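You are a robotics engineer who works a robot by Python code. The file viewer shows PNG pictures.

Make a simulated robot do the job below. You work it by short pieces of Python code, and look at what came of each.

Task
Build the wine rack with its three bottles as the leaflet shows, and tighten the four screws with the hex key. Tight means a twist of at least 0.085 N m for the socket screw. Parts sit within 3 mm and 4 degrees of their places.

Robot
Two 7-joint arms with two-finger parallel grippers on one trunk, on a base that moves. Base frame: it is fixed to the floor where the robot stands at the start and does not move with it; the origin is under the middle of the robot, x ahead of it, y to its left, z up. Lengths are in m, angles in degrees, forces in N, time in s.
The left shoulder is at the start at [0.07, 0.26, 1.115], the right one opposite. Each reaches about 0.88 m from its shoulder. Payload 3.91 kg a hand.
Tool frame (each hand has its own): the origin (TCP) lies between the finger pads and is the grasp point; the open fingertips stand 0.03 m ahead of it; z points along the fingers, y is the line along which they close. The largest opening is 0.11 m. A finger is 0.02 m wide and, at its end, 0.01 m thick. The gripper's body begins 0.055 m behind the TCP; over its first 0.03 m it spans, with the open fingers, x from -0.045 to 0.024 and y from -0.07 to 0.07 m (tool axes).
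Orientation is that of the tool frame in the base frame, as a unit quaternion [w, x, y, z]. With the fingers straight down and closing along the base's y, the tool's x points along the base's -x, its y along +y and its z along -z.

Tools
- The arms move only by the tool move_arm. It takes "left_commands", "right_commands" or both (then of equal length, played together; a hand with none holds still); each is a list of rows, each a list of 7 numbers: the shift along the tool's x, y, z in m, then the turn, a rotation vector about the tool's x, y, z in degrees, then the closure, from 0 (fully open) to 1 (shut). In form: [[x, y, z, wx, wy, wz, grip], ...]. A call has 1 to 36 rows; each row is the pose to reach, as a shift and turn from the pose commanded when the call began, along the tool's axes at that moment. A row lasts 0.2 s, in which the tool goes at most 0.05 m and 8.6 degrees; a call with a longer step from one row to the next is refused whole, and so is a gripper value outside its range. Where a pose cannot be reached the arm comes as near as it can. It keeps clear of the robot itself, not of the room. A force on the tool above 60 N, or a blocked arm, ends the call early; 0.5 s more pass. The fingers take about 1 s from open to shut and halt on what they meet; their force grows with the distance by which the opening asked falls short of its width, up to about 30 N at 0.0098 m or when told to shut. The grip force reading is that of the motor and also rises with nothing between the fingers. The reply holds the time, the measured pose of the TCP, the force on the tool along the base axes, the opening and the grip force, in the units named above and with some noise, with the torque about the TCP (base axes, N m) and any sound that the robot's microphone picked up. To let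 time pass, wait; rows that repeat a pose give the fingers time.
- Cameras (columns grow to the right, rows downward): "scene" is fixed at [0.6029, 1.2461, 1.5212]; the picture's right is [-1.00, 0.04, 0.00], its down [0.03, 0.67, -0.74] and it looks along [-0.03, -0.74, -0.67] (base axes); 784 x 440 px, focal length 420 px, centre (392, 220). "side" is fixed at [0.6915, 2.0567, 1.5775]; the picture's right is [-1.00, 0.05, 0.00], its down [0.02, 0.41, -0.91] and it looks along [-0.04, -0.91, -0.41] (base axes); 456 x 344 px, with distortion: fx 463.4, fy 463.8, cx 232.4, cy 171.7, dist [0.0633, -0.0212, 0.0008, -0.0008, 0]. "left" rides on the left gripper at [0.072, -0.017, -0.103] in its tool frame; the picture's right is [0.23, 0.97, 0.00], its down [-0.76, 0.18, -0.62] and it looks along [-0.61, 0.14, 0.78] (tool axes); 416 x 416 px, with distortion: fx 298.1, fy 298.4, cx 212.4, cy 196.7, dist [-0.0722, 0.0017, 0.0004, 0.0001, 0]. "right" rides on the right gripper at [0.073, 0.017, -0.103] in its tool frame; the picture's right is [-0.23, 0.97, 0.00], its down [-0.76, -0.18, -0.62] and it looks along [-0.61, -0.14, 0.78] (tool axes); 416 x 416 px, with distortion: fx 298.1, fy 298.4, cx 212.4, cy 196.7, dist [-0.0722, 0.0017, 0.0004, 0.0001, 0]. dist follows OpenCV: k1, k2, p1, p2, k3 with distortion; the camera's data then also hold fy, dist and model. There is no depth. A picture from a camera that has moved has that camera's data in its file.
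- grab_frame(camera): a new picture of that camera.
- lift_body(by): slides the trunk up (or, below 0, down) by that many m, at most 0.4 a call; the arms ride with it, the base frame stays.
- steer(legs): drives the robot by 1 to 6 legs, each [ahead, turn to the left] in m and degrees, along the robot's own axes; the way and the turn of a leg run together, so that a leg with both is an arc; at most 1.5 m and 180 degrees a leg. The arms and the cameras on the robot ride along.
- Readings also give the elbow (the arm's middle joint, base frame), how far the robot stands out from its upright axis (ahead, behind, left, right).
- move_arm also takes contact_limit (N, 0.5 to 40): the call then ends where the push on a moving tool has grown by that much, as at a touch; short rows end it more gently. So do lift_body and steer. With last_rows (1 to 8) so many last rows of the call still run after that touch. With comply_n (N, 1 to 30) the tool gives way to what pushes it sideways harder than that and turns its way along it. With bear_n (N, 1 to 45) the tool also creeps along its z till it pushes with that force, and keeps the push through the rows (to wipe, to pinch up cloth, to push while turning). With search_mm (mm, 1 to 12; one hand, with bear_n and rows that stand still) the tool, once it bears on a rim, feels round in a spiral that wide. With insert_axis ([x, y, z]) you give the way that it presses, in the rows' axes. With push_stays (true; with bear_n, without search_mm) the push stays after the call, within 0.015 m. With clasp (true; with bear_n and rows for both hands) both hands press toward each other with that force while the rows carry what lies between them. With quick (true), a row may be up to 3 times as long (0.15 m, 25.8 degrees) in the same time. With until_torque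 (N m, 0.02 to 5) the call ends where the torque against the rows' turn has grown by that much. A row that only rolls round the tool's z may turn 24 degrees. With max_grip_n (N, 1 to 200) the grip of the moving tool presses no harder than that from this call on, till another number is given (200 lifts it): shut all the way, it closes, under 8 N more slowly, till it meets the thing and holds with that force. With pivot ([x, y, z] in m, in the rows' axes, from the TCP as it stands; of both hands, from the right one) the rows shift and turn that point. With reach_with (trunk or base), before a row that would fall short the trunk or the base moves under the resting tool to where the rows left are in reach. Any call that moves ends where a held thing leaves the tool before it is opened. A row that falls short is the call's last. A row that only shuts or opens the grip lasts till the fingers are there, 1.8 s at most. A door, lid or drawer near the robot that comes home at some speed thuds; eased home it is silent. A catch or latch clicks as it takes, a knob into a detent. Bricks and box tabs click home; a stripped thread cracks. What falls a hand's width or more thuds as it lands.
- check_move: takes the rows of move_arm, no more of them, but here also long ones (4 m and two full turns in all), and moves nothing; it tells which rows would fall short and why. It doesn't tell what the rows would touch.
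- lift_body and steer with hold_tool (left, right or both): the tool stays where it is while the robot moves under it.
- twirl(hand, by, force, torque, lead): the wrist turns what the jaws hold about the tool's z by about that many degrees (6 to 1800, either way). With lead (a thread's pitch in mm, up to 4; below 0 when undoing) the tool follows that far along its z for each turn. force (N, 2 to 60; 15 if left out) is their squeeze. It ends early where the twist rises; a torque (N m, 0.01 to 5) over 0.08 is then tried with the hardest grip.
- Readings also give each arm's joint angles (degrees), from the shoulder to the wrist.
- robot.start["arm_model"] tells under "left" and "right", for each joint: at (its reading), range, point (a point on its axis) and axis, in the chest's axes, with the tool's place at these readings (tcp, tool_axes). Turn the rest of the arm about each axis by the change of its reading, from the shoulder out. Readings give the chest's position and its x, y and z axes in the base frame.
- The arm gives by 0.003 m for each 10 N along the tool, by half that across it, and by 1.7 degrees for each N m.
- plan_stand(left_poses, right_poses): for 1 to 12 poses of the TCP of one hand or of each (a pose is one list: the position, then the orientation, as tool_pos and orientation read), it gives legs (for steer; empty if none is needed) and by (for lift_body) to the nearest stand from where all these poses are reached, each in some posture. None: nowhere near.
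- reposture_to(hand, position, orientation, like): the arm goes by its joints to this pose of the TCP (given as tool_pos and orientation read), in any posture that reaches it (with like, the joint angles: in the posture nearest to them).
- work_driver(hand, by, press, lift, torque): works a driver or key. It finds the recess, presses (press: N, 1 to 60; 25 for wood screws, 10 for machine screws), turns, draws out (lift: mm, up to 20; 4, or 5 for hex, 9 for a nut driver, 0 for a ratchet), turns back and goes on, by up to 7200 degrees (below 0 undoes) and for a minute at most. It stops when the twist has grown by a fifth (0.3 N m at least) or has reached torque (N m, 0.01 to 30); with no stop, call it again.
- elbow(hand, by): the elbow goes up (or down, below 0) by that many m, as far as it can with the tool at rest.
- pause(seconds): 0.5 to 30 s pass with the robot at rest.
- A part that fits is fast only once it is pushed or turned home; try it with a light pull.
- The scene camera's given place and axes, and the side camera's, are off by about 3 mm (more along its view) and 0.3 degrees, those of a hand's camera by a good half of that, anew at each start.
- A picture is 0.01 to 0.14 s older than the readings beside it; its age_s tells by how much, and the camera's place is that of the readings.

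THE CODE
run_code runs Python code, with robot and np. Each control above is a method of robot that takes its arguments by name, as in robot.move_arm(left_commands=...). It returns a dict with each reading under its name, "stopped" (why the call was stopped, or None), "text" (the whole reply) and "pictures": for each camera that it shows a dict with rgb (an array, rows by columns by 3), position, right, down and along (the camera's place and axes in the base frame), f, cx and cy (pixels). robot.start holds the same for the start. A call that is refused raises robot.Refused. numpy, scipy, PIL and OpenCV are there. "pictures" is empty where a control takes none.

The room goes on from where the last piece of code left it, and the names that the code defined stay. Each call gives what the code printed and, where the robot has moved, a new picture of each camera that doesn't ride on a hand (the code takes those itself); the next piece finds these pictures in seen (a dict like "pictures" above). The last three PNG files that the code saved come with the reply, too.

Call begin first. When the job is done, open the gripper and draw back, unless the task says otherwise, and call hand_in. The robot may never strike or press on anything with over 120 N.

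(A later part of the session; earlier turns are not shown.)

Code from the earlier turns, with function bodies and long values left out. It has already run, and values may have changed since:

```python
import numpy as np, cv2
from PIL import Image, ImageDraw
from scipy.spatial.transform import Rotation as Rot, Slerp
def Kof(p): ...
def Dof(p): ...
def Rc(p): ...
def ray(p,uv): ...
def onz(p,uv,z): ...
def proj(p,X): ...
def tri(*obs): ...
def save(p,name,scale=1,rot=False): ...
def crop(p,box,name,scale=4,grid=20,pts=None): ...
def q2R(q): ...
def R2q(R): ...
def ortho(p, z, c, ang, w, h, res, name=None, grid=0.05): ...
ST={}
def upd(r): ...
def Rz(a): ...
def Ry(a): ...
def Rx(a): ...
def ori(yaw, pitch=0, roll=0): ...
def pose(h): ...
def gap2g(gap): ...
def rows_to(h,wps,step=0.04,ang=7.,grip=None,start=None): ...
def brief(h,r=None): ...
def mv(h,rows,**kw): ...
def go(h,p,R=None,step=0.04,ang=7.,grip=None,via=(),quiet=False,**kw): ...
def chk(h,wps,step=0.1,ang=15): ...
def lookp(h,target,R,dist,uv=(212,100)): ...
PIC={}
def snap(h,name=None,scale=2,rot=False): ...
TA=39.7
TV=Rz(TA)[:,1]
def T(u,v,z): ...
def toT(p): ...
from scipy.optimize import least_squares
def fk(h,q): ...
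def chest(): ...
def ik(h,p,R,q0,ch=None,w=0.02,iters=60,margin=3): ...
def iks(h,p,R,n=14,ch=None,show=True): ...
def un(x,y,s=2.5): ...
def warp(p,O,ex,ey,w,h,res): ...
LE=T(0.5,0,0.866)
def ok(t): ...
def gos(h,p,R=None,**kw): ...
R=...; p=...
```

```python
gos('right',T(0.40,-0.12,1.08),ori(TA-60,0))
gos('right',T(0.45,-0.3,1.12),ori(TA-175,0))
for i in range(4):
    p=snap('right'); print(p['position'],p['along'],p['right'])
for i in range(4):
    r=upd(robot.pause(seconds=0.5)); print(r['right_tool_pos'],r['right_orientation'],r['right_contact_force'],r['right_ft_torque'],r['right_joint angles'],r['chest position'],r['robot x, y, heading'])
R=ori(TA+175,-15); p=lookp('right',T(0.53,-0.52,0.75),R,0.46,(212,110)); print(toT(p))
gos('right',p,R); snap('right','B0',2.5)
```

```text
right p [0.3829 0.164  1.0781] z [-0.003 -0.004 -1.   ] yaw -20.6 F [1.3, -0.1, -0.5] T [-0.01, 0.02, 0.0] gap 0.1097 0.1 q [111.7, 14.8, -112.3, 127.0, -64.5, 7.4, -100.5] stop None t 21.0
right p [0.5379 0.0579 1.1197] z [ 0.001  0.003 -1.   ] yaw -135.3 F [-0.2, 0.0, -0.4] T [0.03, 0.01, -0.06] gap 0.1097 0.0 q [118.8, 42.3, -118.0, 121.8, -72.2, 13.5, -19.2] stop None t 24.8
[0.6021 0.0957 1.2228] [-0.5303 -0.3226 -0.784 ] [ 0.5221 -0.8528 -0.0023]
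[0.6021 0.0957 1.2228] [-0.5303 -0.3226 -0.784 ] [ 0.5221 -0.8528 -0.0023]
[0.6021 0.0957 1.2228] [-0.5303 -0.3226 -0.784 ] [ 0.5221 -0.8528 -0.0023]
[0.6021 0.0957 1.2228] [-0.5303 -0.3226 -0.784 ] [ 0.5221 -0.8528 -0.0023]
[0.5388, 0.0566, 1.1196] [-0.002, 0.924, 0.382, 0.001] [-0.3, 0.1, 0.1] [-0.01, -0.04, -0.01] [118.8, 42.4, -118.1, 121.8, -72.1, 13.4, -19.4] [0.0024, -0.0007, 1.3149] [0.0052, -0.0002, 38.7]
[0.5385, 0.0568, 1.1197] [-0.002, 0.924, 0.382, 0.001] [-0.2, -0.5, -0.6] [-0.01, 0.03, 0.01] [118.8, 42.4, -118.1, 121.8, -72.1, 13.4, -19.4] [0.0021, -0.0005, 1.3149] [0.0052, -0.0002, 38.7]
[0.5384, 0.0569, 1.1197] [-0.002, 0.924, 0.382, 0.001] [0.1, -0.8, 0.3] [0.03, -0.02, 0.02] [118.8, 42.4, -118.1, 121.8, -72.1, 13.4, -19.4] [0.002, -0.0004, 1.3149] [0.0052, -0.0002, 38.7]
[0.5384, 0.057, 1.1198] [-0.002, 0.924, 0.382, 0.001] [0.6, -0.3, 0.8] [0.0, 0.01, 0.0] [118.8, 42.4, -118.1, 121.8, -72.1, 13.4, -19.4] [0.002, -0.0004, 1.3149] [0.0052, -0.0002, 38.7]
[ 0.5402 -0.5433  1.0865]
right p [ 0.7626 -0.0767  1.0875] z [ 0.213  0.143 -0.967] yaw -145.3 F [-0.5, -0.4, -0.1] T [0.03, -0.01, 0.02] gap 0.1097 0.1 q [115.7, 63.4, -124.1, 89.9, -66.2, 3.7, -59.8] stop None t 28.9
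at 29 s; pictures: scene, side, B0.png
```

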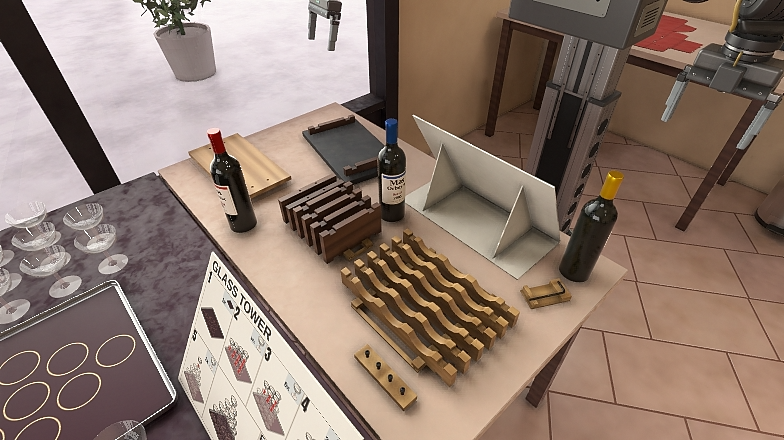

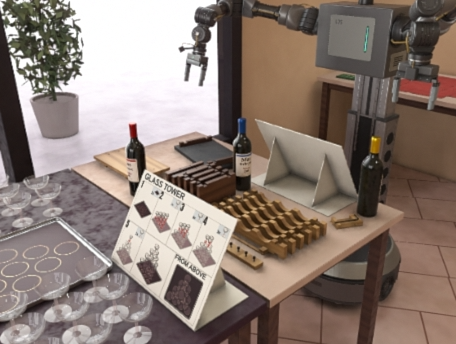

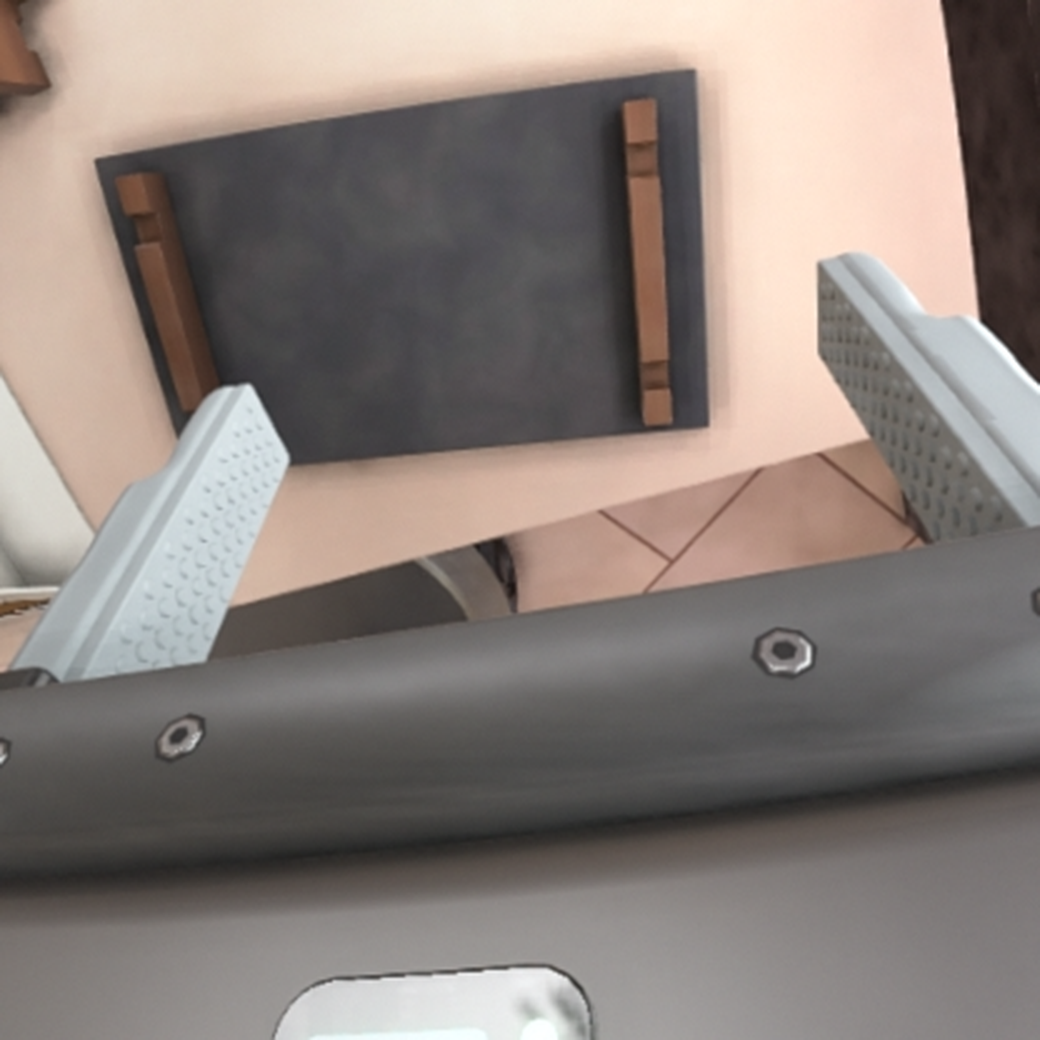

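```python
def s2(x,y,s=2.5): return ((x+.5)/s-.5,(y+.5)/s-.5)
def look(h,name=None,wait=1.0,scale=2.5,rot=False):
    upd(robot.pause(seconds=wait)); p=snap(h); p['tool']=pose(h); p['hand']=h; p['gap']=ST[h+'_finger_gap']
    if name:
        PIC[name]=p
        if scale: save(p,name+'.png',scale,rot)
    return p
B0=look('right','B0',scale=0)
for xy in [(695,69),(95,159),(709,427)]: print(toT(onz(B0,s2(*xy),0.745)))
for xy in [(640,100),(657,425),(133,176)]: print(toT(onz(B0,s2(*xy),0.77)))
```

```text
[ 0.6084 -0.642   0.745 ]
[ 0.677  -0.2926  0.745 ]
[ 0.404  -0.6027  0.745 ]
[ 0.601  -0.6069  0.77  ]
[ 0.4239 -0.5707  0.77  ]
[ 0.6557 -0.3249  0.77  ]
at 30 s; pictures: scene, side
```

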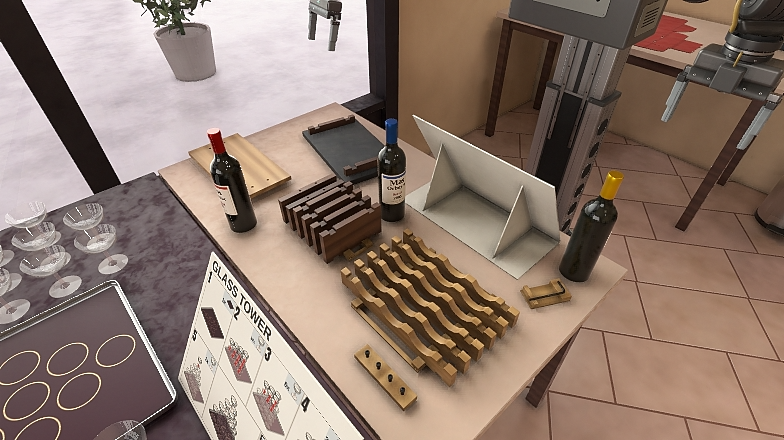

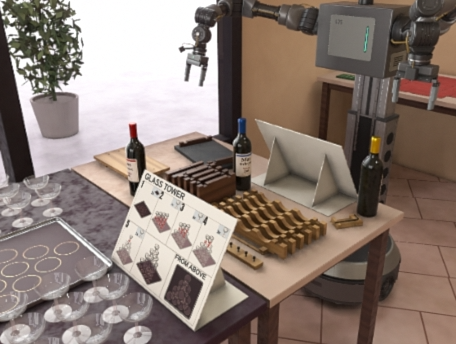

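```python
A=TA-11.1
views=[('B1',T(0.512,-0.589,0.77),A-180+13,-5,0.27),('B2',T(0.512,-0.589,0.77),A-90+13,5,0.27),('B3',T(0.568,-0.307,0.77),A-90+13,-5,0.29),
('B4',T(0.568,-0.307,0.77),A-180+13,-5,0.27),('B5',T(0.568,-0.307,0.77),A-270+13,10,0.27),('B6',T(0.512,-0.589,0.77),A-270+13,-5,0.27)]
for n,tg,yw,pit,d in views:
    R=ori(yw,pit); p=lookp('right',tg,R,d,(212,115)); print(n,toT(p))
    try: gos('right',p,R)
    except RuntimeError: continue
    look('right',n,scale=0)
def sheet(names,fn,cols=3,scale=1.3,h=300):
    ims=[Image.fromarray(PIC[n]['rgb'][:h]).resize((int(416*scale),int(h*scale)),Image.LANCZOS) for n in names if n in PIC]
    W,H=ims[0].size; rows=(len(ims)+cols-1)//cols
    S=Image.new('RGB',(W*cols,H*rows))
    for i,im in enumerate(ims): S.paste(im,((i%cols)*W,(i//cols)*H))
    S.save(fn)
sheet([v[0] for v in views],'a.png')
```

```text
B1 [ 0.5311 -0.5953  0.9169]
right p [ 0.7899 -0.1194  0.9163] z [ 0.061  0.058 -0.996] yaw -138.4 F [-0.3, -0.5, 0.0] T [-0.04, 0.0, -0.05] gap 0.1097 0.2 q [90.4, 55.0, -126.5, 63.9, -51.9, 14.4, -77.9] stop None t 31.3
B2 [ 0.5175 -0.5446  0.9114]
right p [ 0.7464 -0.0878  0.9117] z [ 0.064 -0.062 -0.996] yaw -48.1 F [-0.3, 0.8, -0.3] T [-0.03, -0.03, 0.01] gap 0.1097 0.1 q [94.2, 51.0, -132.6, 75.9, -53.8, 6.8, -155.3] stop None t 35.3
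B3 [ 0.5759 -0.2817  0.9359]
right p [0.6214 0.1509 0.9317] z [-0.061  0.058 -0.996] yaw -48.4 F [-0.4, -0.3, -0.2] T [0.03, 0.01, 0.02] gap 0.1097 0.0 q [90.9, 29.8, -118.6, 80.3, -58.9, 8.8, -130.5] stop None t 38.4
B4 [ 0.5871 -0.3133  0.9169]
right p [0.6521 0.1345 0.922 ] z [ 0.065  0.061 -0.996] yaw -138.7 F [0.4, -0.5, -0.5] T [-0.02, 0.01, 0.01] gap 0.1097 0.1 q [82.1, 34.3, -102.5, 78.2, -68.1, -6.3, -48.4] stop None t 42.6
B5 [ 0.5629 -0.3635  0.907 ]
right p [0.6638 0.0818 0.906 ] z [-0.115  0.124 -0.986] yaw 131.7 F [0.0, -0.1, -0.1] T [-0.01, -0.01, 0.03] gap 0.1097 0.2 q [71.6, 41.5, -85.1, 70.7, -74.4, -1.5, 24.6] stop None t 46.6
B6 [ 0.5057 -0.6081  0.9169]
right p [ 0.7806 -0.1479  0.9145] z [ 0.058 -0.061 -0.996] yaw 131.8 F [-0.6, 0.1, -0.3] T [-0.01, -0.01, -0.01] gap 0.1097 0.0 q [74.4, 57.7, -92.2, 59.2, -72.1, -4.0, -1.2] stop None t 49.7
at 51 s; pictures: scene, side, a.png
```

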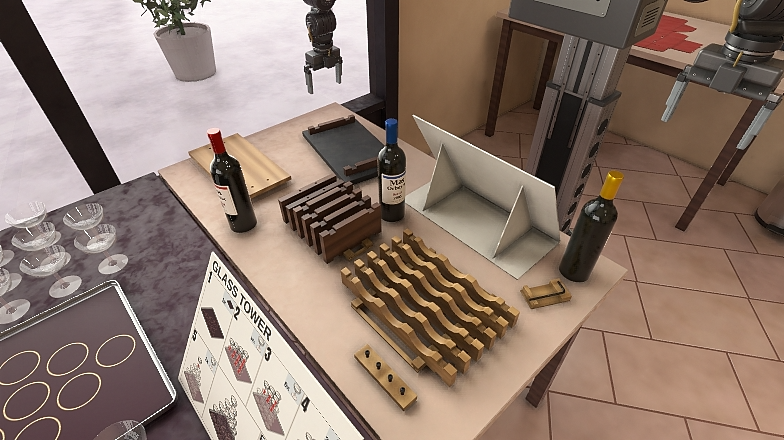

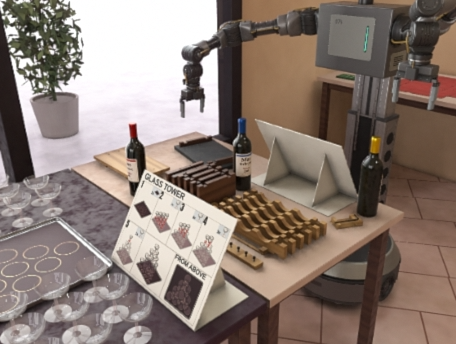

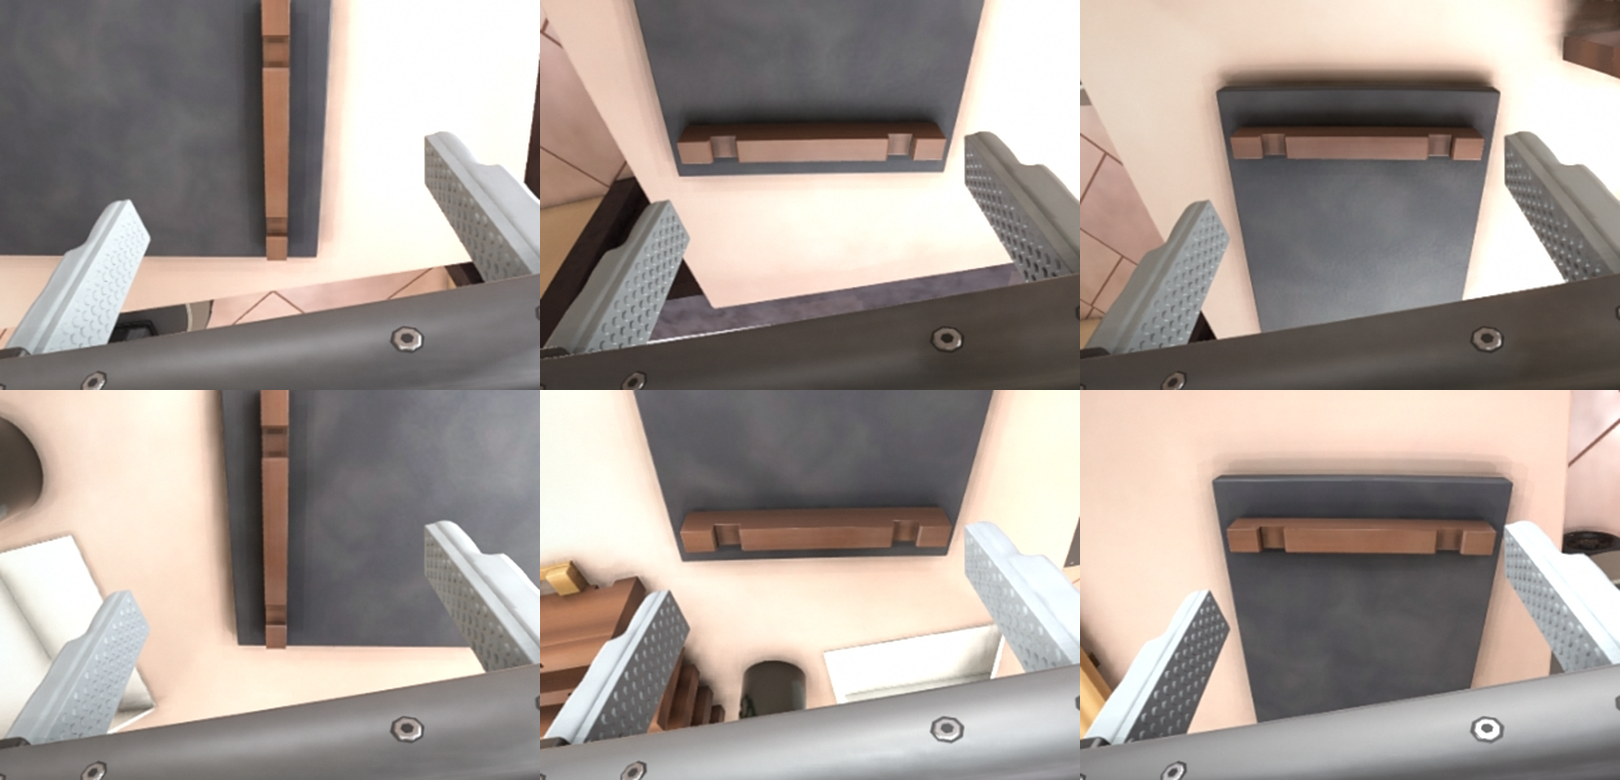

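```python
crop(PIC['B2'],(95,80,325,150),'a.png',6,10)
crop(PIC['B6'],(95,60,340,140),'b.png',6,10)
crop(PIC['B1'],(180,0,270,210),'c.png',5,10)
```

```text
at 51 s; pictures: a.png, b.png, c.png
```

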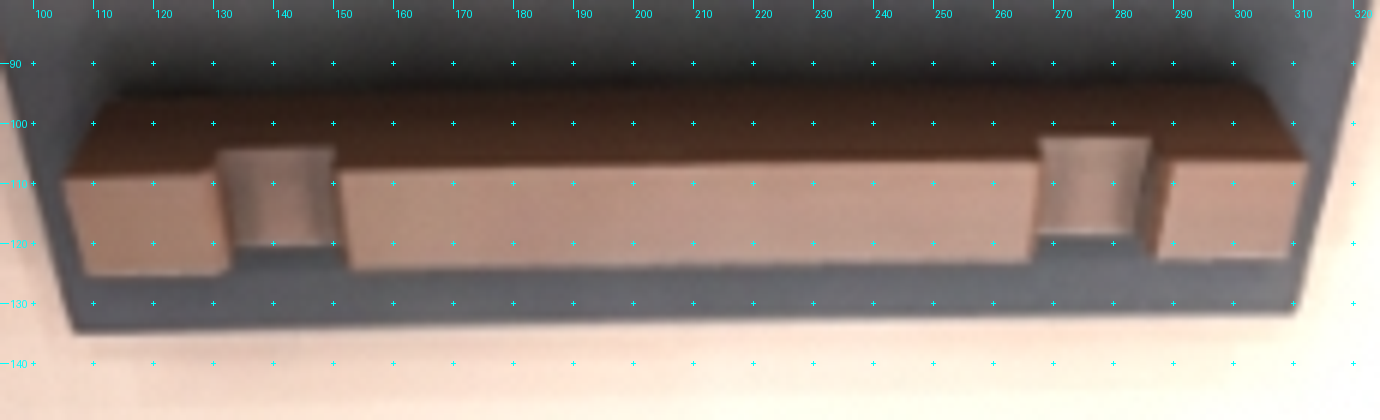

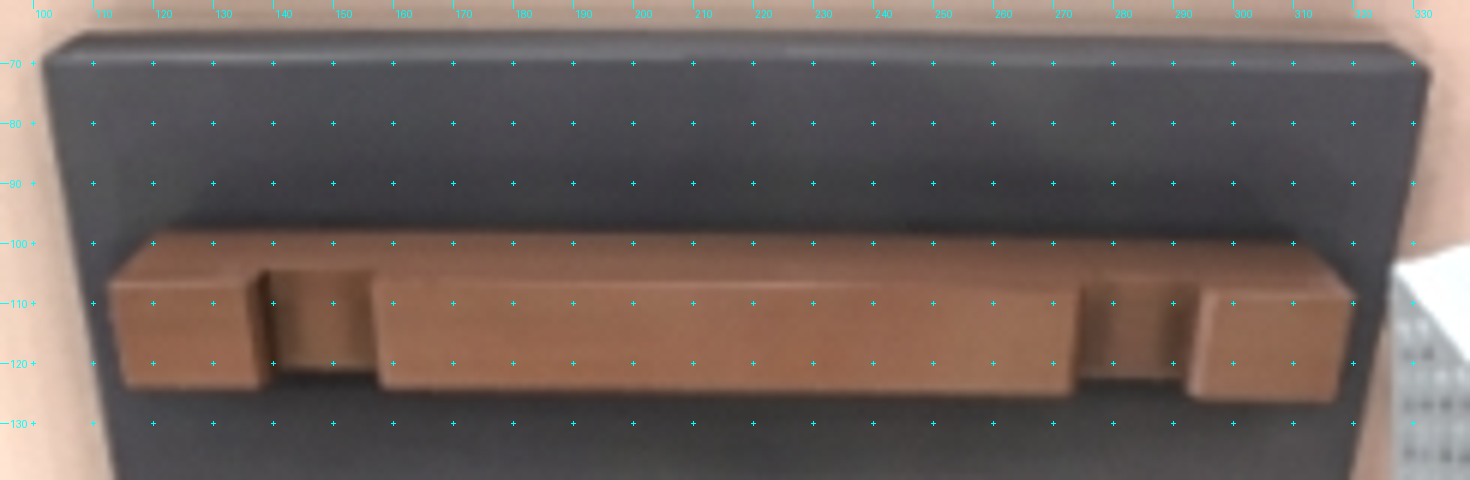

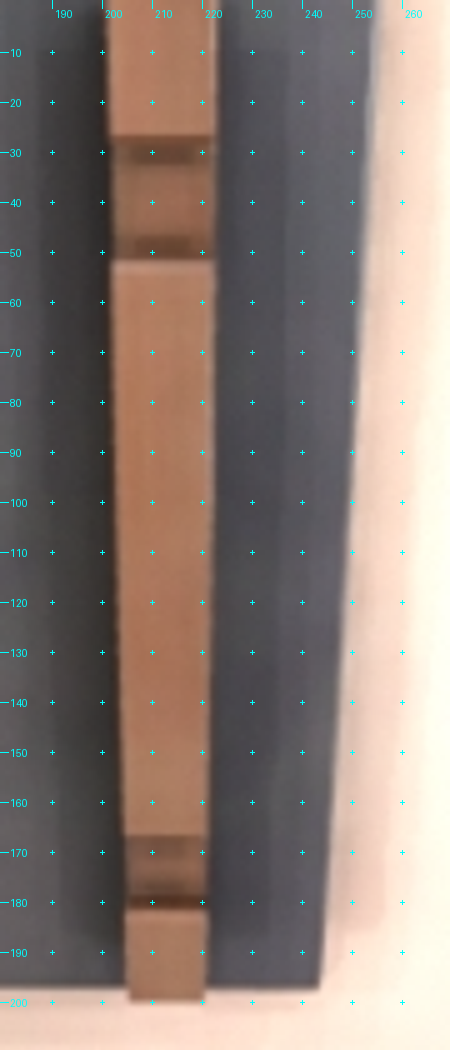

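```python
lib4 = r'''
from scipy.ndimage import map_coordinates, gaussian_filter
def earclip(P):
    P=[np.array(p,float) for p in P];idx=list(range(len(P)))
    ar=sum(P[i][0]*P[(i+1)%len(P)][1]-P[i][1]*P[(i+1)%len(P)][0] for i in idx)
    if ar<0: idx=idx[::-1]
    cr=lambda a,b,c:(b[0]-a[0])*(c[1]-a[1])-(b[1]-a[1])*(c[0]-a[0])
    out=[];guard=0
    while len(idx)>3 and guard<5000:
        guard+=1;done=False
        for k in range(len(idx)):
            a,b,c=idx[k-1],idx[k],idx[(k+1)%len(idx)]
            if cr(P[a],P[b],P[c])<=1e-12: continue
            if any(cr(P[a],P[b],P[j])>=-1e-12 and cr(P[b],P[c],P[j])>=-1e-12 and cr(P[c],P[a],P[j])>=-1e-12 for j in idx if j not in(a,b,c)): continue
            out.append((a,b,c));idx.pop(k);done=True;break
        if not done: idx.pop(0)
    out.append(tuple(idx[:3]));return out
_EC={}
def prism(poly,t,M=np.eye(4),cross=None,key=None):
    # poly (s,z), thickness t along local y ; returns V,E,F
    P=np.array(poly,float);n=len(P)
    V=np.vstack([np.c_[P[:,0],np.full(n,-t/2),P[:,1]],np.c_[P[:,0],np.full(n,t/2),P[:,1]]])
    V=V@M[:3,:3].T+M[:3,3]
    E=[(i,(i+1)%n) for i in range(n)]+[(n+i,n+(i+1)%n) for i in range(n)]+[(i,n+i) for i in (range(n) if cross is None else cross)]
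    k=(key,n)
    if key is None or k not in _EC: _EC[k]=earclip(P)
    tr=_EC[k]
    F=list(tr)+[(a+n,b+n,c+n) for a,b,c in tr]
    for i in range(n):
        j=(i+1)%n;F+=[(i,j,n+j),(i,n+j,n+i)]
    return V,np.array(E),np.array(F)
def box(lx,ly,z0,z1,M=np.eye(4)): return prism([(-lx/2,z0),(lx/2,z0),(lx/2,z1),(-lx/2,z1)],ly,M,key='box')
def H(p=(0,0,0),R=np.eye(3)):
    M=np.eye(4);M[:3,:3]=R;M[:3,3]=p;return M
def join(ms):
    Vs=[];Es=[];Fs=[];o=0
    for V,E,F in ms:
        Vs.append(V);Es.append(np.array(E,int).reshape(-1,2)+o);Fs.append(np.array(F,int).reshape(-1,3)+o);o+=len(V)
    return np.vstack(Vs),np.vstack(Es),np.vstack(Fs)
def occl(o,X,V,F,eps=0.0006):
    a=V[F[:,0]];e1=V[F[:,1]]-a;e2=V[F[:,2]]-a;s=o-a;n=np.cross(e1,e2)
    D=X-o;L=np.linalg.norm(D,axis=1);D=D/L[:,None]
    det=-(D@n.T);det[np.abs(det)<1e-14]=1e-14
    u=(D@np.cross(e2,s).T)/det;v=(D@np.cross(s,e1).T)/det;t=(s*n).sum(1)[None,:]/det
    return ((u>=0)&(v>=0)&(u+v<=1)&(t>0)&(t<L[:,None]-eps)).any(1)
CAL={'left':np.zeros(6),'right':np.zeros(6),'scene':np.zeros(6),'side':np.zeros(6)}
def cal(p,d=None):
    if p.get('cal'): return p
    d=CAL[p['hand']] if d is None else d
    q=dict(p);R=Rc(p);q['position']=np.array(p['position'])+R@d[:3]/1000
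    R2=R@Rot.from_rotvec(np.radians(d[3:6])).as_matrix();q['right'],q['down'],q['along']=R2.T;q['cal']=True
    return q
def fproj(p,X):
    Xc=(X-np.array(p['position']))@Rc(p);z=np.maximum(Xc[:,2],1e-3)
    x=Xc[:,0]/z;y=Xc[:,1]/z;k=Dof(p);r2=np.minimum(x*x+y*y,3);s=1+k[0]*r2+k[1]*r2*r2
    xd=x*s+2*k[2]*x*y+k[3]*(r2+2*x*x); yd=y*s+k[2]*(r2+2*y*y)+2*k[3]*x*y
    return np.c_[p['f']*xd+p['cx'],p.get('fy',p['f'])*yd+p['cy']]
def gmask(p):
    Hh,W=p['rgb'].shape[:2];m=np.ones((Hh,W),np.uint8)
    if p['hand'] in('left','right'):
        pl=[(0,283),(416,205),(416,416),(0,416)] if p['hand']=='right' else [(0,208),(416,272),(416,416),(0,416)]
        cv2.fillPoly(m,[np.array(pl,np.int32)],0)
        tp,R=p['tool'];g=p['gap']/2
        for s in(-1,1):
            pts=[(x,s*(g+y),z) for x in(-0.012,0.012) for y,z in((-0.002,0.033),(0.012,0.033),(-0.002,-0.06),(0.024,-0.06),(0.021,-0.005))]
            uv=fproj(p,np.array(pts)@R.T+tp);cv2.fillConvexPoly(m,cv2.convexHull(uv.astype(np.int32)),0)
    for pl in p.get('mask',[]): cv2.fillPoly(m,[np.array(pl,np.int32)],0)
    m[:3]=0;m[-3:]=0;m[:,:3]=0;m[:,-3:]=0
    return m
def samples(p,mesh,extra=None,px=3.,minlen=3.):
    V,E,F=mesh;q=cal(p);uv=fproj(q,V);z=((V-q['position'])@Rc(q))[:,2]
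    ii=[];ff=[]
    for k,(a,b) in enumerate(E):
        if min(z[a],z[b])<0.02: continue
        L=np.linalg.norm(uv[a]-uv[b])
        if L<minlen: continue
        n=int(min(120,max(1,(L-2)/px)));m=min(0.4,1.5/L)
        for f in (np.linspace(m,1-m,n+2)[1:-1]): ii.append(k);ff.append(f)
    ii=np.array(ii,int);ff=np.array(ff)
    if len(ii)==0: return ii,ff
    X=V[E[ii,0]]*(1-ff[:,None])+V[E[ii,1]]*ff[:,None];U=fproj(q,X);m=gmask(p)
    ins=(U[:,0]>=0)&(U[:,1]>=0)&(U[:,0]<m.shape[1]-1)&(U[:,1]<m.shape[0]-1)
    ins[ins]=m[U[ins,1].round().astype(int),U[ins,0].round().astype(int)]>0
    ii,ff,X=ii[ins],ff[ins],X[ins]
    VV,_,FF=mesh if extra is None else join([mesh,extra])
    v=~occl(np.array(q['position']),X,VV,FF) if len(X) else np.zeros(0,bool)
    return ii[v],ff[v]
def match(p,mesh,ii,ff,rad,thr=5):
    V,E,F=mesh;q=cal(p)
    if '_g' not in p: p['_g']=gaussian_filter(p['rgb'].astype(float),(0.6,0.6,0))
    G=p['_g'];A=V[E[ii,0]];B=V[E[ii,1]];X=A+(B-A)*ff[:,None]
    U=fproj(q,X);d=fproj(q,X+(B-A)*0.01)-U;d/=np.linalg.norm(d,axis=1)[:,None]+1e-12;N=np.c_[-d[:,1],d[:,0]]
    s=np.arange(-rad-1,rad+1.01,0.25);prof=0
    for o in(-1,0,1):
        Q=U[:,None,:]+s[None,:,None]*N[:,None,:]+o*d[:,None,:]
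        prof=prof+np.stack([map_coordinates(G[:,:,c],[Q[:,:,1],Q[:,:,0]],order=1,mode='nearest') for c in range(3)],-1)/3
    g=np.linalg.norm(prof[:,4:]-prof[:,:-4],axis=2);s2=s[2:-2]
    pk=np.zeros_like(g,bool);pk[:,1:-1]=(g[:,1:-1]>=g[:,:-2])&(g[:,1:-1]>=g[:,2:])
    sc=np.where(pk,np.sqrt(g)*np.exp(-(s2/rad)**2*0.8)[None,:],0);j=sc.argmax(1).clip(2,len(s2)-3);r=np.arange(len(j))
    a,b,c=g[r,j-2],g[r,j],g[r,j+2];den=a-2*b+c;den[np.abs(den)<1e-9]=-1e-9
    off=s2[j]+np.clip(0.5*(a-c)/den,-.5,.5)*0.5
    okk=(b>thr)&(sc.max(1)>0)
    w=np.clip(b/25,0.3,1)
    return ii[okk],ff[okk],(U+off[:,None]*N)[okk],N[okk],w[okk]
def fit(model,par,free,pics,rads=(6,4,2.5,1.8,1.5),calfree=(),extra=None,prior=None,thr=5,verbose=True,calsig=(2.5,0.3)):
    par=dict(par);free=list(free);p00=dict(par);prior=prior or {}
    sc=np.array([1. if k.startswith('a_') else 0.001 for k in free])
    for rad in rads:
        obs=[]
        for p in pics:
            mesh=model(par,p);ex=extra(p) if callable(extra) else extra
            ii,ff=samples(p,mesh,ex)
            if len(ii): obs.append((p,)+match(p,mesh,ii,ff,rad,thr))
        def res(x,split=False):
            pp=dict(par);pp.update(zip(free,x[:len(free)]*sc));out=[];cs={h:x[len(free)+6*i:len(free)+6*i+6] for i,h in enumerate(calfree)}
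            mesh=None
            for p,ii,ff,U,N,w in obs:
                if mesh is None or getattr(model,'perpic',False): mesh=model(pp,p)
                V,E,F=mesh;X=V[E[ii,0]]*(1-ff[:,None])+V[E[ii,1]]*ff[:,None]
                out.append(((fproj(cal(p,cs.get(p['hand'])),X)-U)*N).sum(1)*w)
            if split: return out
            for h in calfree: out.append(cs[h]/np.r_[[calsig[0]]*3,[calsig[1]]*3])
            out.append(np.array([(pp[k]-p00[k])/prior.get(k,20*s) for k,s in zip(free,sc)])*0.5)
            return np.concatenate(out)
        x0=np.r_[np.array([par[k] for k in free])/sc,np.concatenate([CAL[h] for h in calfree]) if calfree else []]
        S=least_squares(lambda d:res(x0+d),np.zeros(len(x0)),loss='cauchy',f_scale=max(0.35,rad/5),diff_step=None,max_nfev=25,x_scale=1.0)
        x=x0+S.x;rr=res(x,True);par.update(zip(free,map(float,x[:len(free)]*sc)))
        for i,h in enumerate(calfree): CAL[h]=x[len(free)+6*i:len(free)+6*i+6]
    try: sd=np.sqrt(np.diag(np.linalg.inv(S.jac.T@S.jac)))*0.5
    except Exception: sd=np.zeros(len(x))
    if verbose:
        print('fit',' '.join(f'{k}={par[k]:.4f}(+-{s:.2f})' for k,s in zip(free,sd)))
        print('  n/med',[(len(r),round(float(np.median(np.abs(r))),2)) for r in rr if len(r)],{h:CAL[h].round(2) for h in calfree})
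    return par
def overlay(p,mesh,extra=None,scale=3,box_=None,col=(0,255,0)):
    Hh,W=p['rgb'].shape[:2]
    b=box_ or ((0,0,W,290) if p['hand'] in('left','right') else (0,0,W,Hh))
    im=crop(p,b,None,scale,0);d=ImageDraw.Draw(im)
    V,E,F=mesh;ii,ff=samples(p,mesh,extra,px=2.,minlen=1)
    if len(ii):
        U=fproj(cal(p),V[E[ii,0]]*(1-ff[:,None])+V[E[ii,1]]*ff[:,None])
        for u,v in U:
            X=(u+.5-b[0])*scale;Y=(v+.5-b[1])*scale;d.rectangle([X-.5,Y-.5,X+.5,Y+.5],fill=col)
    return im
def tile(ims,fn,cols=2):
    W=max(i.width for i in ims);Hh=max(i.height for i in ims);rows=(len(ims)+cols-1)//cols
    S=Image.new('RGB',(W*min(cols,len(ims)),Hh*rows))
    for i,im in enumerate(ims): S.paste(im,((i%cols)*W,(i//cols)*Hh))
    S.save(fn)
def notch(c,w,d,z,ch,up):
    # points left to right for a notch cut from height z; up=+1 cut upward from the bottom, -1 cut down from the top
    return [(c-w/2-ch,z),(c-w/2,z+up*ch),(c-w/2,z+up*d),(c+w/2,z+up*d),(c+w/2,z+up*ch),(c+w/2+ch,z)]
'''
open('lib4.py','w').write(lib4); exec(lib4)
def basemesh(q,p=None):
    M=H((q['x'],q['y'],q['z']),Rz(q['a_yaw']))   # local x = depth (away from the robot), y = left ; z = plate top
    ms=[box(q['D'],q['W'],-q['tb'],0,M)]
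    L=q['Lf']/2;h=q['hf']
    top=notch(-q['nd'],q['nw'],q['dn'],h,q['ch'],-1)+notch(q['nd'],q['nw'],q['dn'],h,q['ch'],-1)
    poly=[(L,0),(-L,0),(-L,h)]+top+[(L,h)]
    for s in(-1,1): ms.append(prism(poly,q['tf'],M@H((0,s*q['sy'],0)),cross=[0,1,2,3,5,6,8,9,11,12,14,15],key='foot'))
    return join(ms)
c=T(0.5405,-0.448,0)
BP=dict(x=c[0],y=c[1],z=0.745,a_yaw=A,D=0.208,W=0.356,tb=0.015,Lf=0.18,hf=0.025,nd=0.06,nw=0.0175,dn=0.008,ch=0.001,tf=0.016,sy=0.144)
Bs=[PIC['B%d'%i] for i in range(7)]
import time;t0=time.time()
BP=fit(basemesh,BP,['x','y','z','a_yaw','D','W','Lf','hf','sy'],Bs,rads=(8,5,3))
print(time.time()-t0)
tile([overlay(p,basemesh(BP),scale=2) for p in Bs[1:]],'a.png',2)
```

```text
fit x=0.7005(+-0.04) y=-0.0006(+-0.03) z=0.7374(+-0.10) a_yaw=28.5536(+-0.02) D=0.2137(+-0.12) W=0.3613(+-0.10) Lf=0.1844(+-0.27) hf=0.0277(+-0.13) sy=0.1455(+-0.03)
  n/med [(443, 0.59), (269, 0.33), (371, 0.38), (441, 0.39), (261, 0.92), (362, 0.39), (444, 0.47)] {}
2.2048041820526123
at 51 s; pictures: a.png
```

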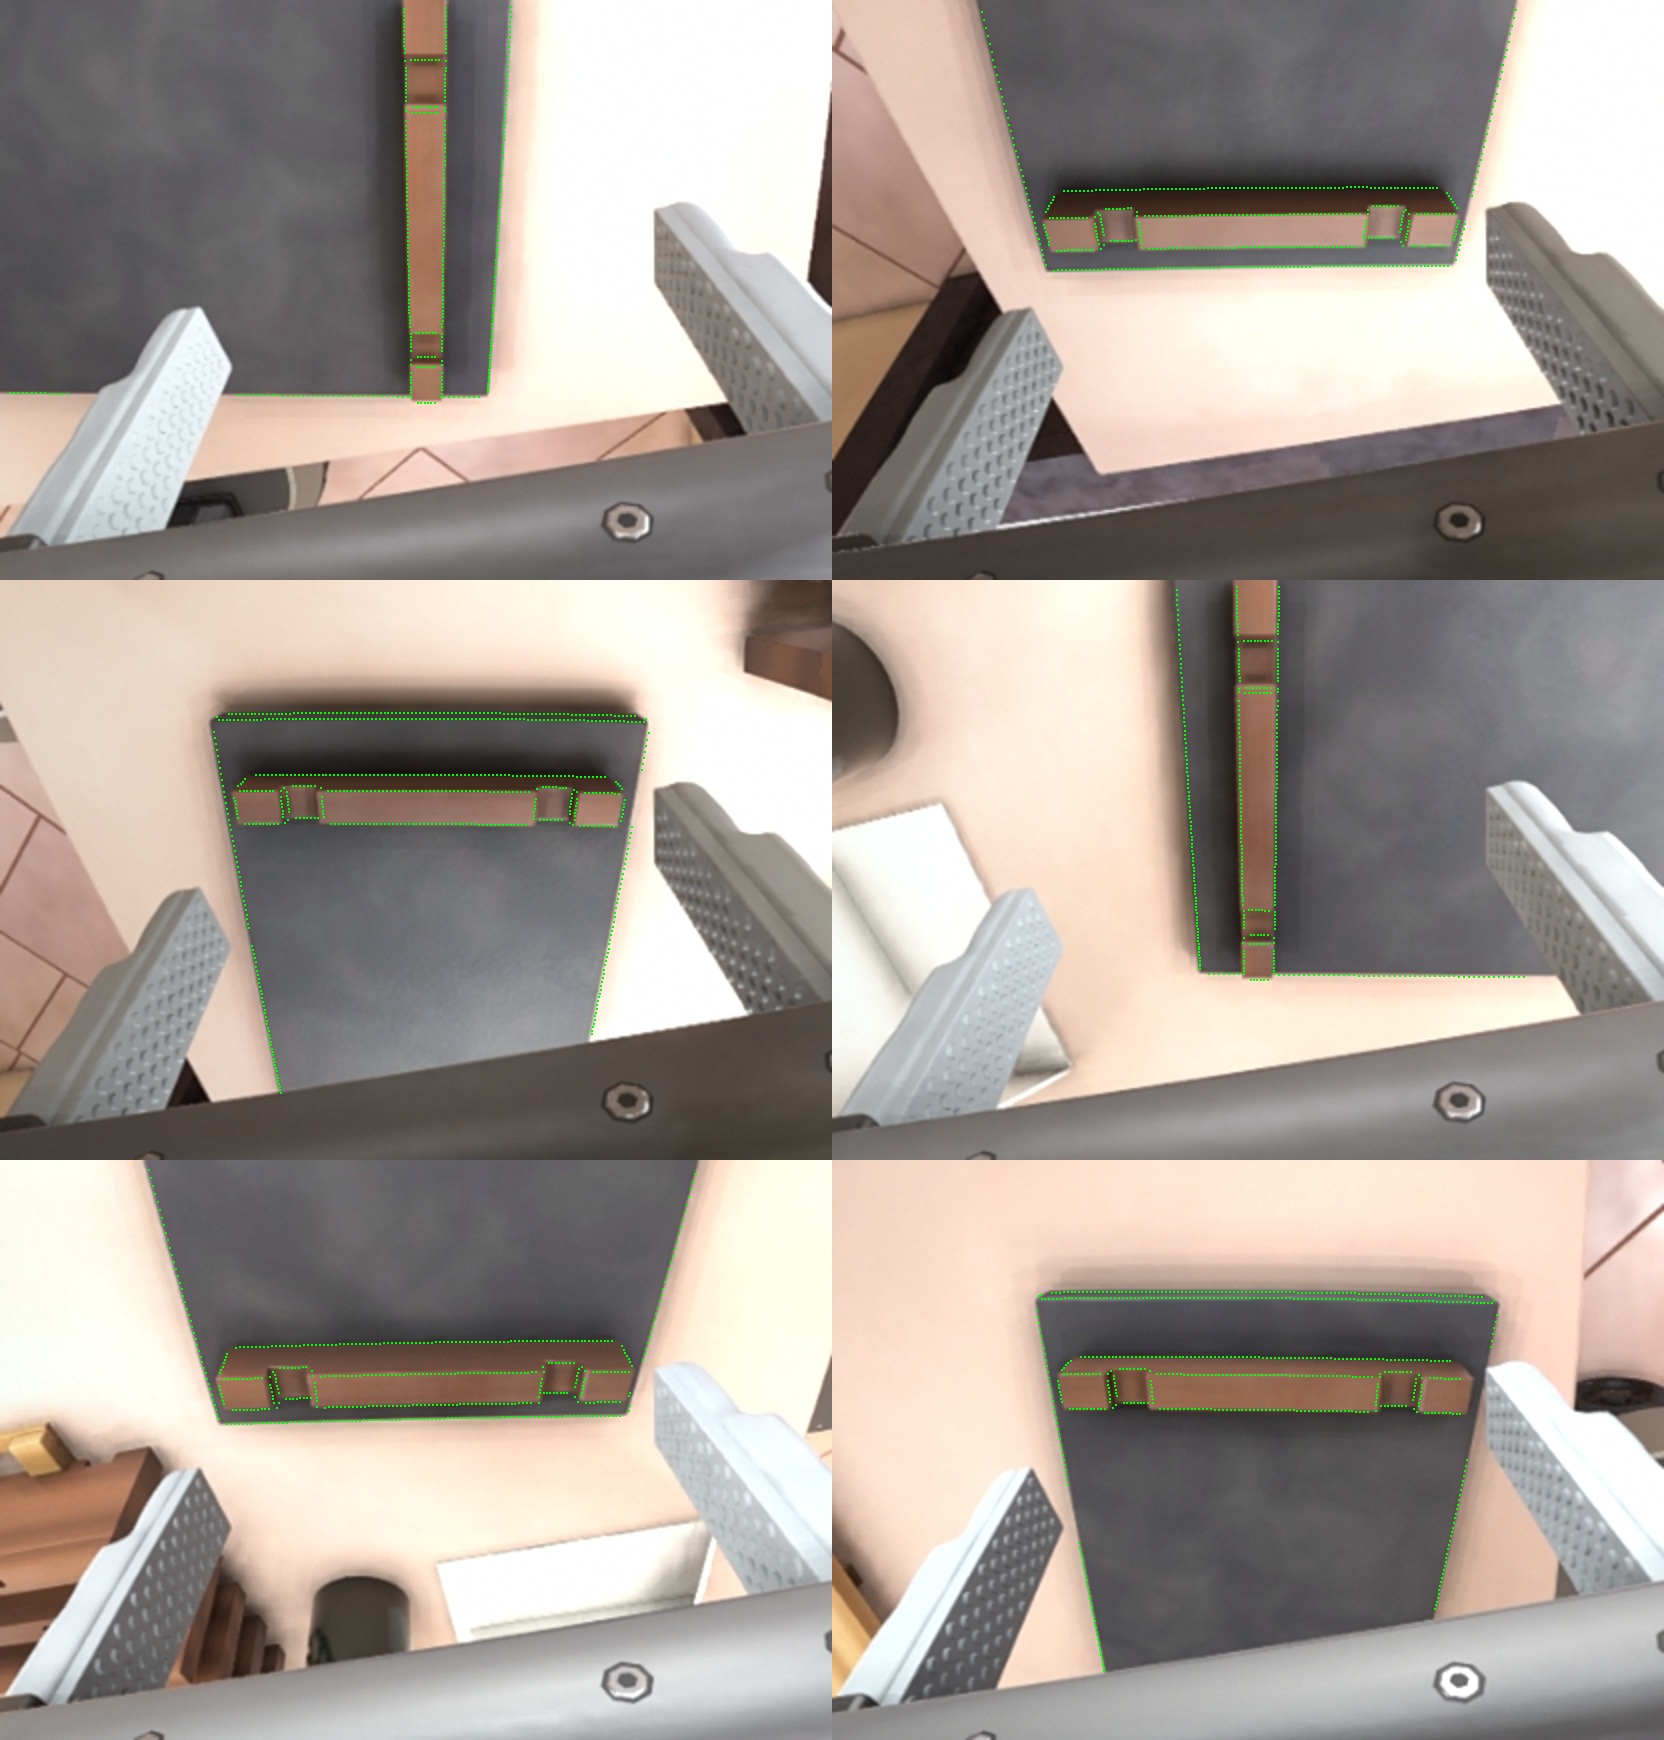

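```python
BP=fit(basemesh,BP,['x','y','z','a_yaw','D','W','Lf','hf','sy','nd','nw','dn','tf','tb'],Bs,rads=(3,2,1.5,1.5),calfree=['right'])
tile([overlay(p,basemesh(BP),scale=4,box_=(90,55,340,150)) for p in (Bs[2],Bs[3],Bs[5],Bs[6])],'a.png',1)
```

```text
fit x=0.7005(+-0.04) y=-0.0006(+-0.03) z=0.7329(+-0.44) a_yaw=28.7047(+-0.02) D=0.2112(+-0.25) W=0.3610(+-0.18) Lf=0.1826(+-0.32) hf=0.0256(+-0.14) sy=0.1460(+-0.04) nd=0.0606(+-0.11) nw=0.0165(+-0.16) dn=0.0078(+-0.22) tf=0.0164(+-0.06) tb=0.0229(+-0.49)
  n/med [(442, 0.2), (260, 0.28), (369, 0.17), (406, 0.26), (255, 0.4), (363, 0.16), (440, 0.24)] {'right': array([-1.18, -7.8 ,  5.94, -0.68,  0.34,  0.11])}
at 51 s; pictures: a.png
```

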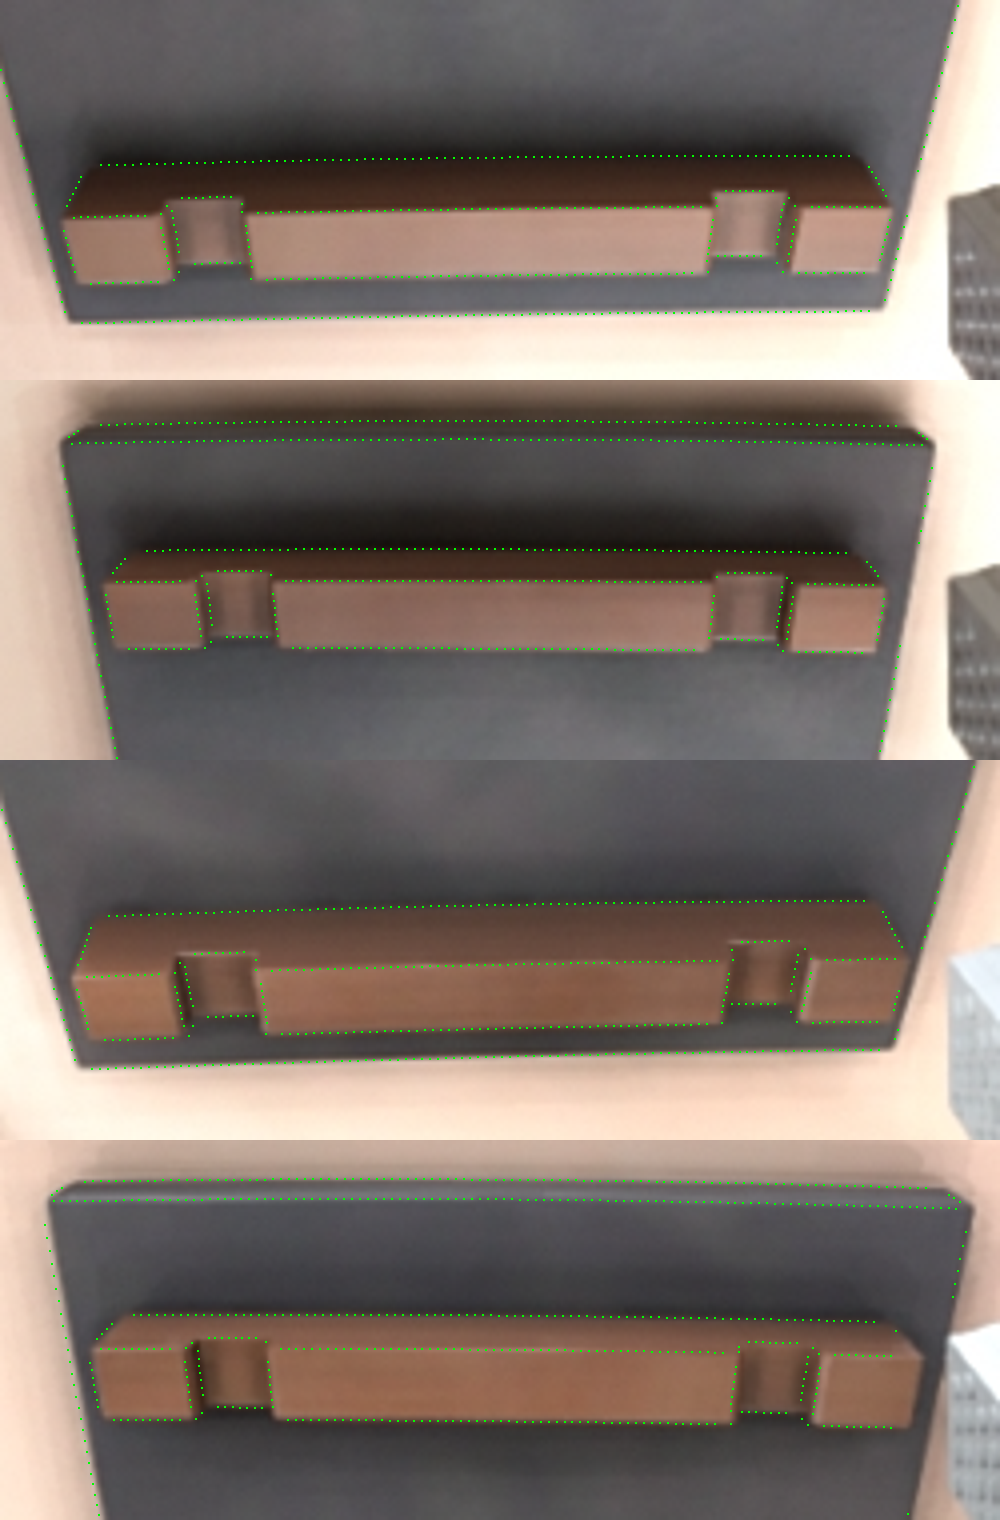

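```python
def rest(s=0.7):
    return upd(robot.pause(seconds=s))
def perr(h,p,R):
    p0,Ra=pose(h); return (np.array(p)-p0)*1000,Rot.from_matrix(R@Ra.T).as_rotvec(degrees=True)
def gop(h,p,R,tol=0.4,atol=0.12,n=3,check=True,**kw):
    (gos if check else go)(h,p,R,quiet=True,**kw); rest()
    for i in range(n):
        e,a=perr(h,p,R)
        if np.abs(e).max()<tol and np.abs(a).max()<atol: break
        go(h,p,R,quiet=True); rest()
    e,a=perr(h,p,R); print('err mm',e.round(2),'deg',a.round(2)); brief(h)
def grip(h,g,**kw):
    r=mv(h,[[0,0,0,0,0,0,g]],**kw); return r
def shift(h,d,step=0.02,**kw):
    p,R=pose(h); return go(h,p+np.array(d),R,step=step,**kw)
def RK(x,y,z,q=None):
    q=q or BP; return np.array([q['x'],q['y'],0])+Rz(q['a_yaw'])@np.array([x,y,0])+np.array([0,0,z])
def toRK(p,q=None):
    q=q or BP; return Rz(q['a_yaw']).T@(np.array(p)-np.array([q['x'],q['y'],0]))
A=BP['a_yaw']
grip('right',1.0)
gop('right',RK(0,0,0.79),ori(A+90,0))
r=shift('right',[0,0,-0.035],step=0.002,contact_limit=3)
print(r['text'])
r=rest(1); brief('right')
```

```text
err mm [-0.42 -0.51 -1.2 ] deg [0.57 0.06 0.14]
right p [ 0.7009 -0.0001  0.7912] z [ 0.001 -0.01  -1.   ] yaw 118.6 F [-0.2, 0.0, 0.4] T [-0.02, -0.03, 0.03] gap 0.0 22.2 q [61.3, 40.0, -89.1, 54.8, -63.0, -7.8, 23.3] stop None t 58.2
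right p [ 0.7008 -0.0002  0.7719] z [ 0.001 -0.01  -1.   ] yaw 118.6 F [-1.0, 0.4, 1.4] T [0.03, -0.01, 0.03] gap 0.0 22.5 q [59.8, 38.1, -89.7, 50.5, -60.8, -6.7, 21.2] stop stopped in row 12 (right hand): the force on the tool changed by as much as was asked; the commanded pose now lies on the row's line, as far along as the tool got t 61.2
t: 61.2
left_tool_pos: [0.0451, 0.6318, 1.1746]
left_orientation: [0.0, -0.333, 0.943, 0.0]
left_contact_force: [0.5, -0.3, -0.1]
left_ft_torque: [0.01, -0.01, 0.0]
left_finger_gap: 0.1101
left_gripper_force: 0.1
left_joint angles: [-28.9, 129.8, 21.0, 114.5, -62.2, 25.1, 138.2]
left_elbow: [-0.174, 0.5587, 1.5217]
right_tool_pos: [0.7008, -0.0002, 0.7719]
right_orientation: [0.004, 0.86, -0.511, 0.003]
right_contact_force: [-1.0, 0.4, 1.4]
right_ft_torque: [0.03, -0.01, 0.03]
right_finger_gap: 0.0
right_gripper_force: 22.5
right_joint angles: [59.8, 38.1, -89.7, 50.5, -60.8, -6.7, 21.2]
right_elbow: [0.5632, -0.1481, 1.1565]
right joints allow a turn about the tool's z of: [360.0, -220.0]
trunk travel left (down, up): [-0.825, 0.115]
robot x, y, heading: [0.0052, -0.0002, 38.7]
stands out: [0.604, 0.284, 0.628, 0.538]
chest position: [0.0005, 0.0011, 1.3158]
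chest axes: [[0.777, 0.6296, -0.0001], [-0.6296, 0.777, -0.0001], [0.0, 0.0001, 1.0]]
stopped in row 12 (right hand): the force on the tool changed by as much as was asked; the commanded pose now lies on the row's line, as far along as the tool got
right p [ 0.7015 -0.0009  0.7735] z [ 0.001 -0.01  -1.   ] yaw 118.6 F [-0.5, -0.5, 0.2] T [-0.01, 0.0, -0.01] gap 0.0 21.9 q [59.9, 37.9, -89.7, 50.3, -60.8, -6.6, 21.2] stop None t 62.2
at 62 s; pictures: scene, side
```

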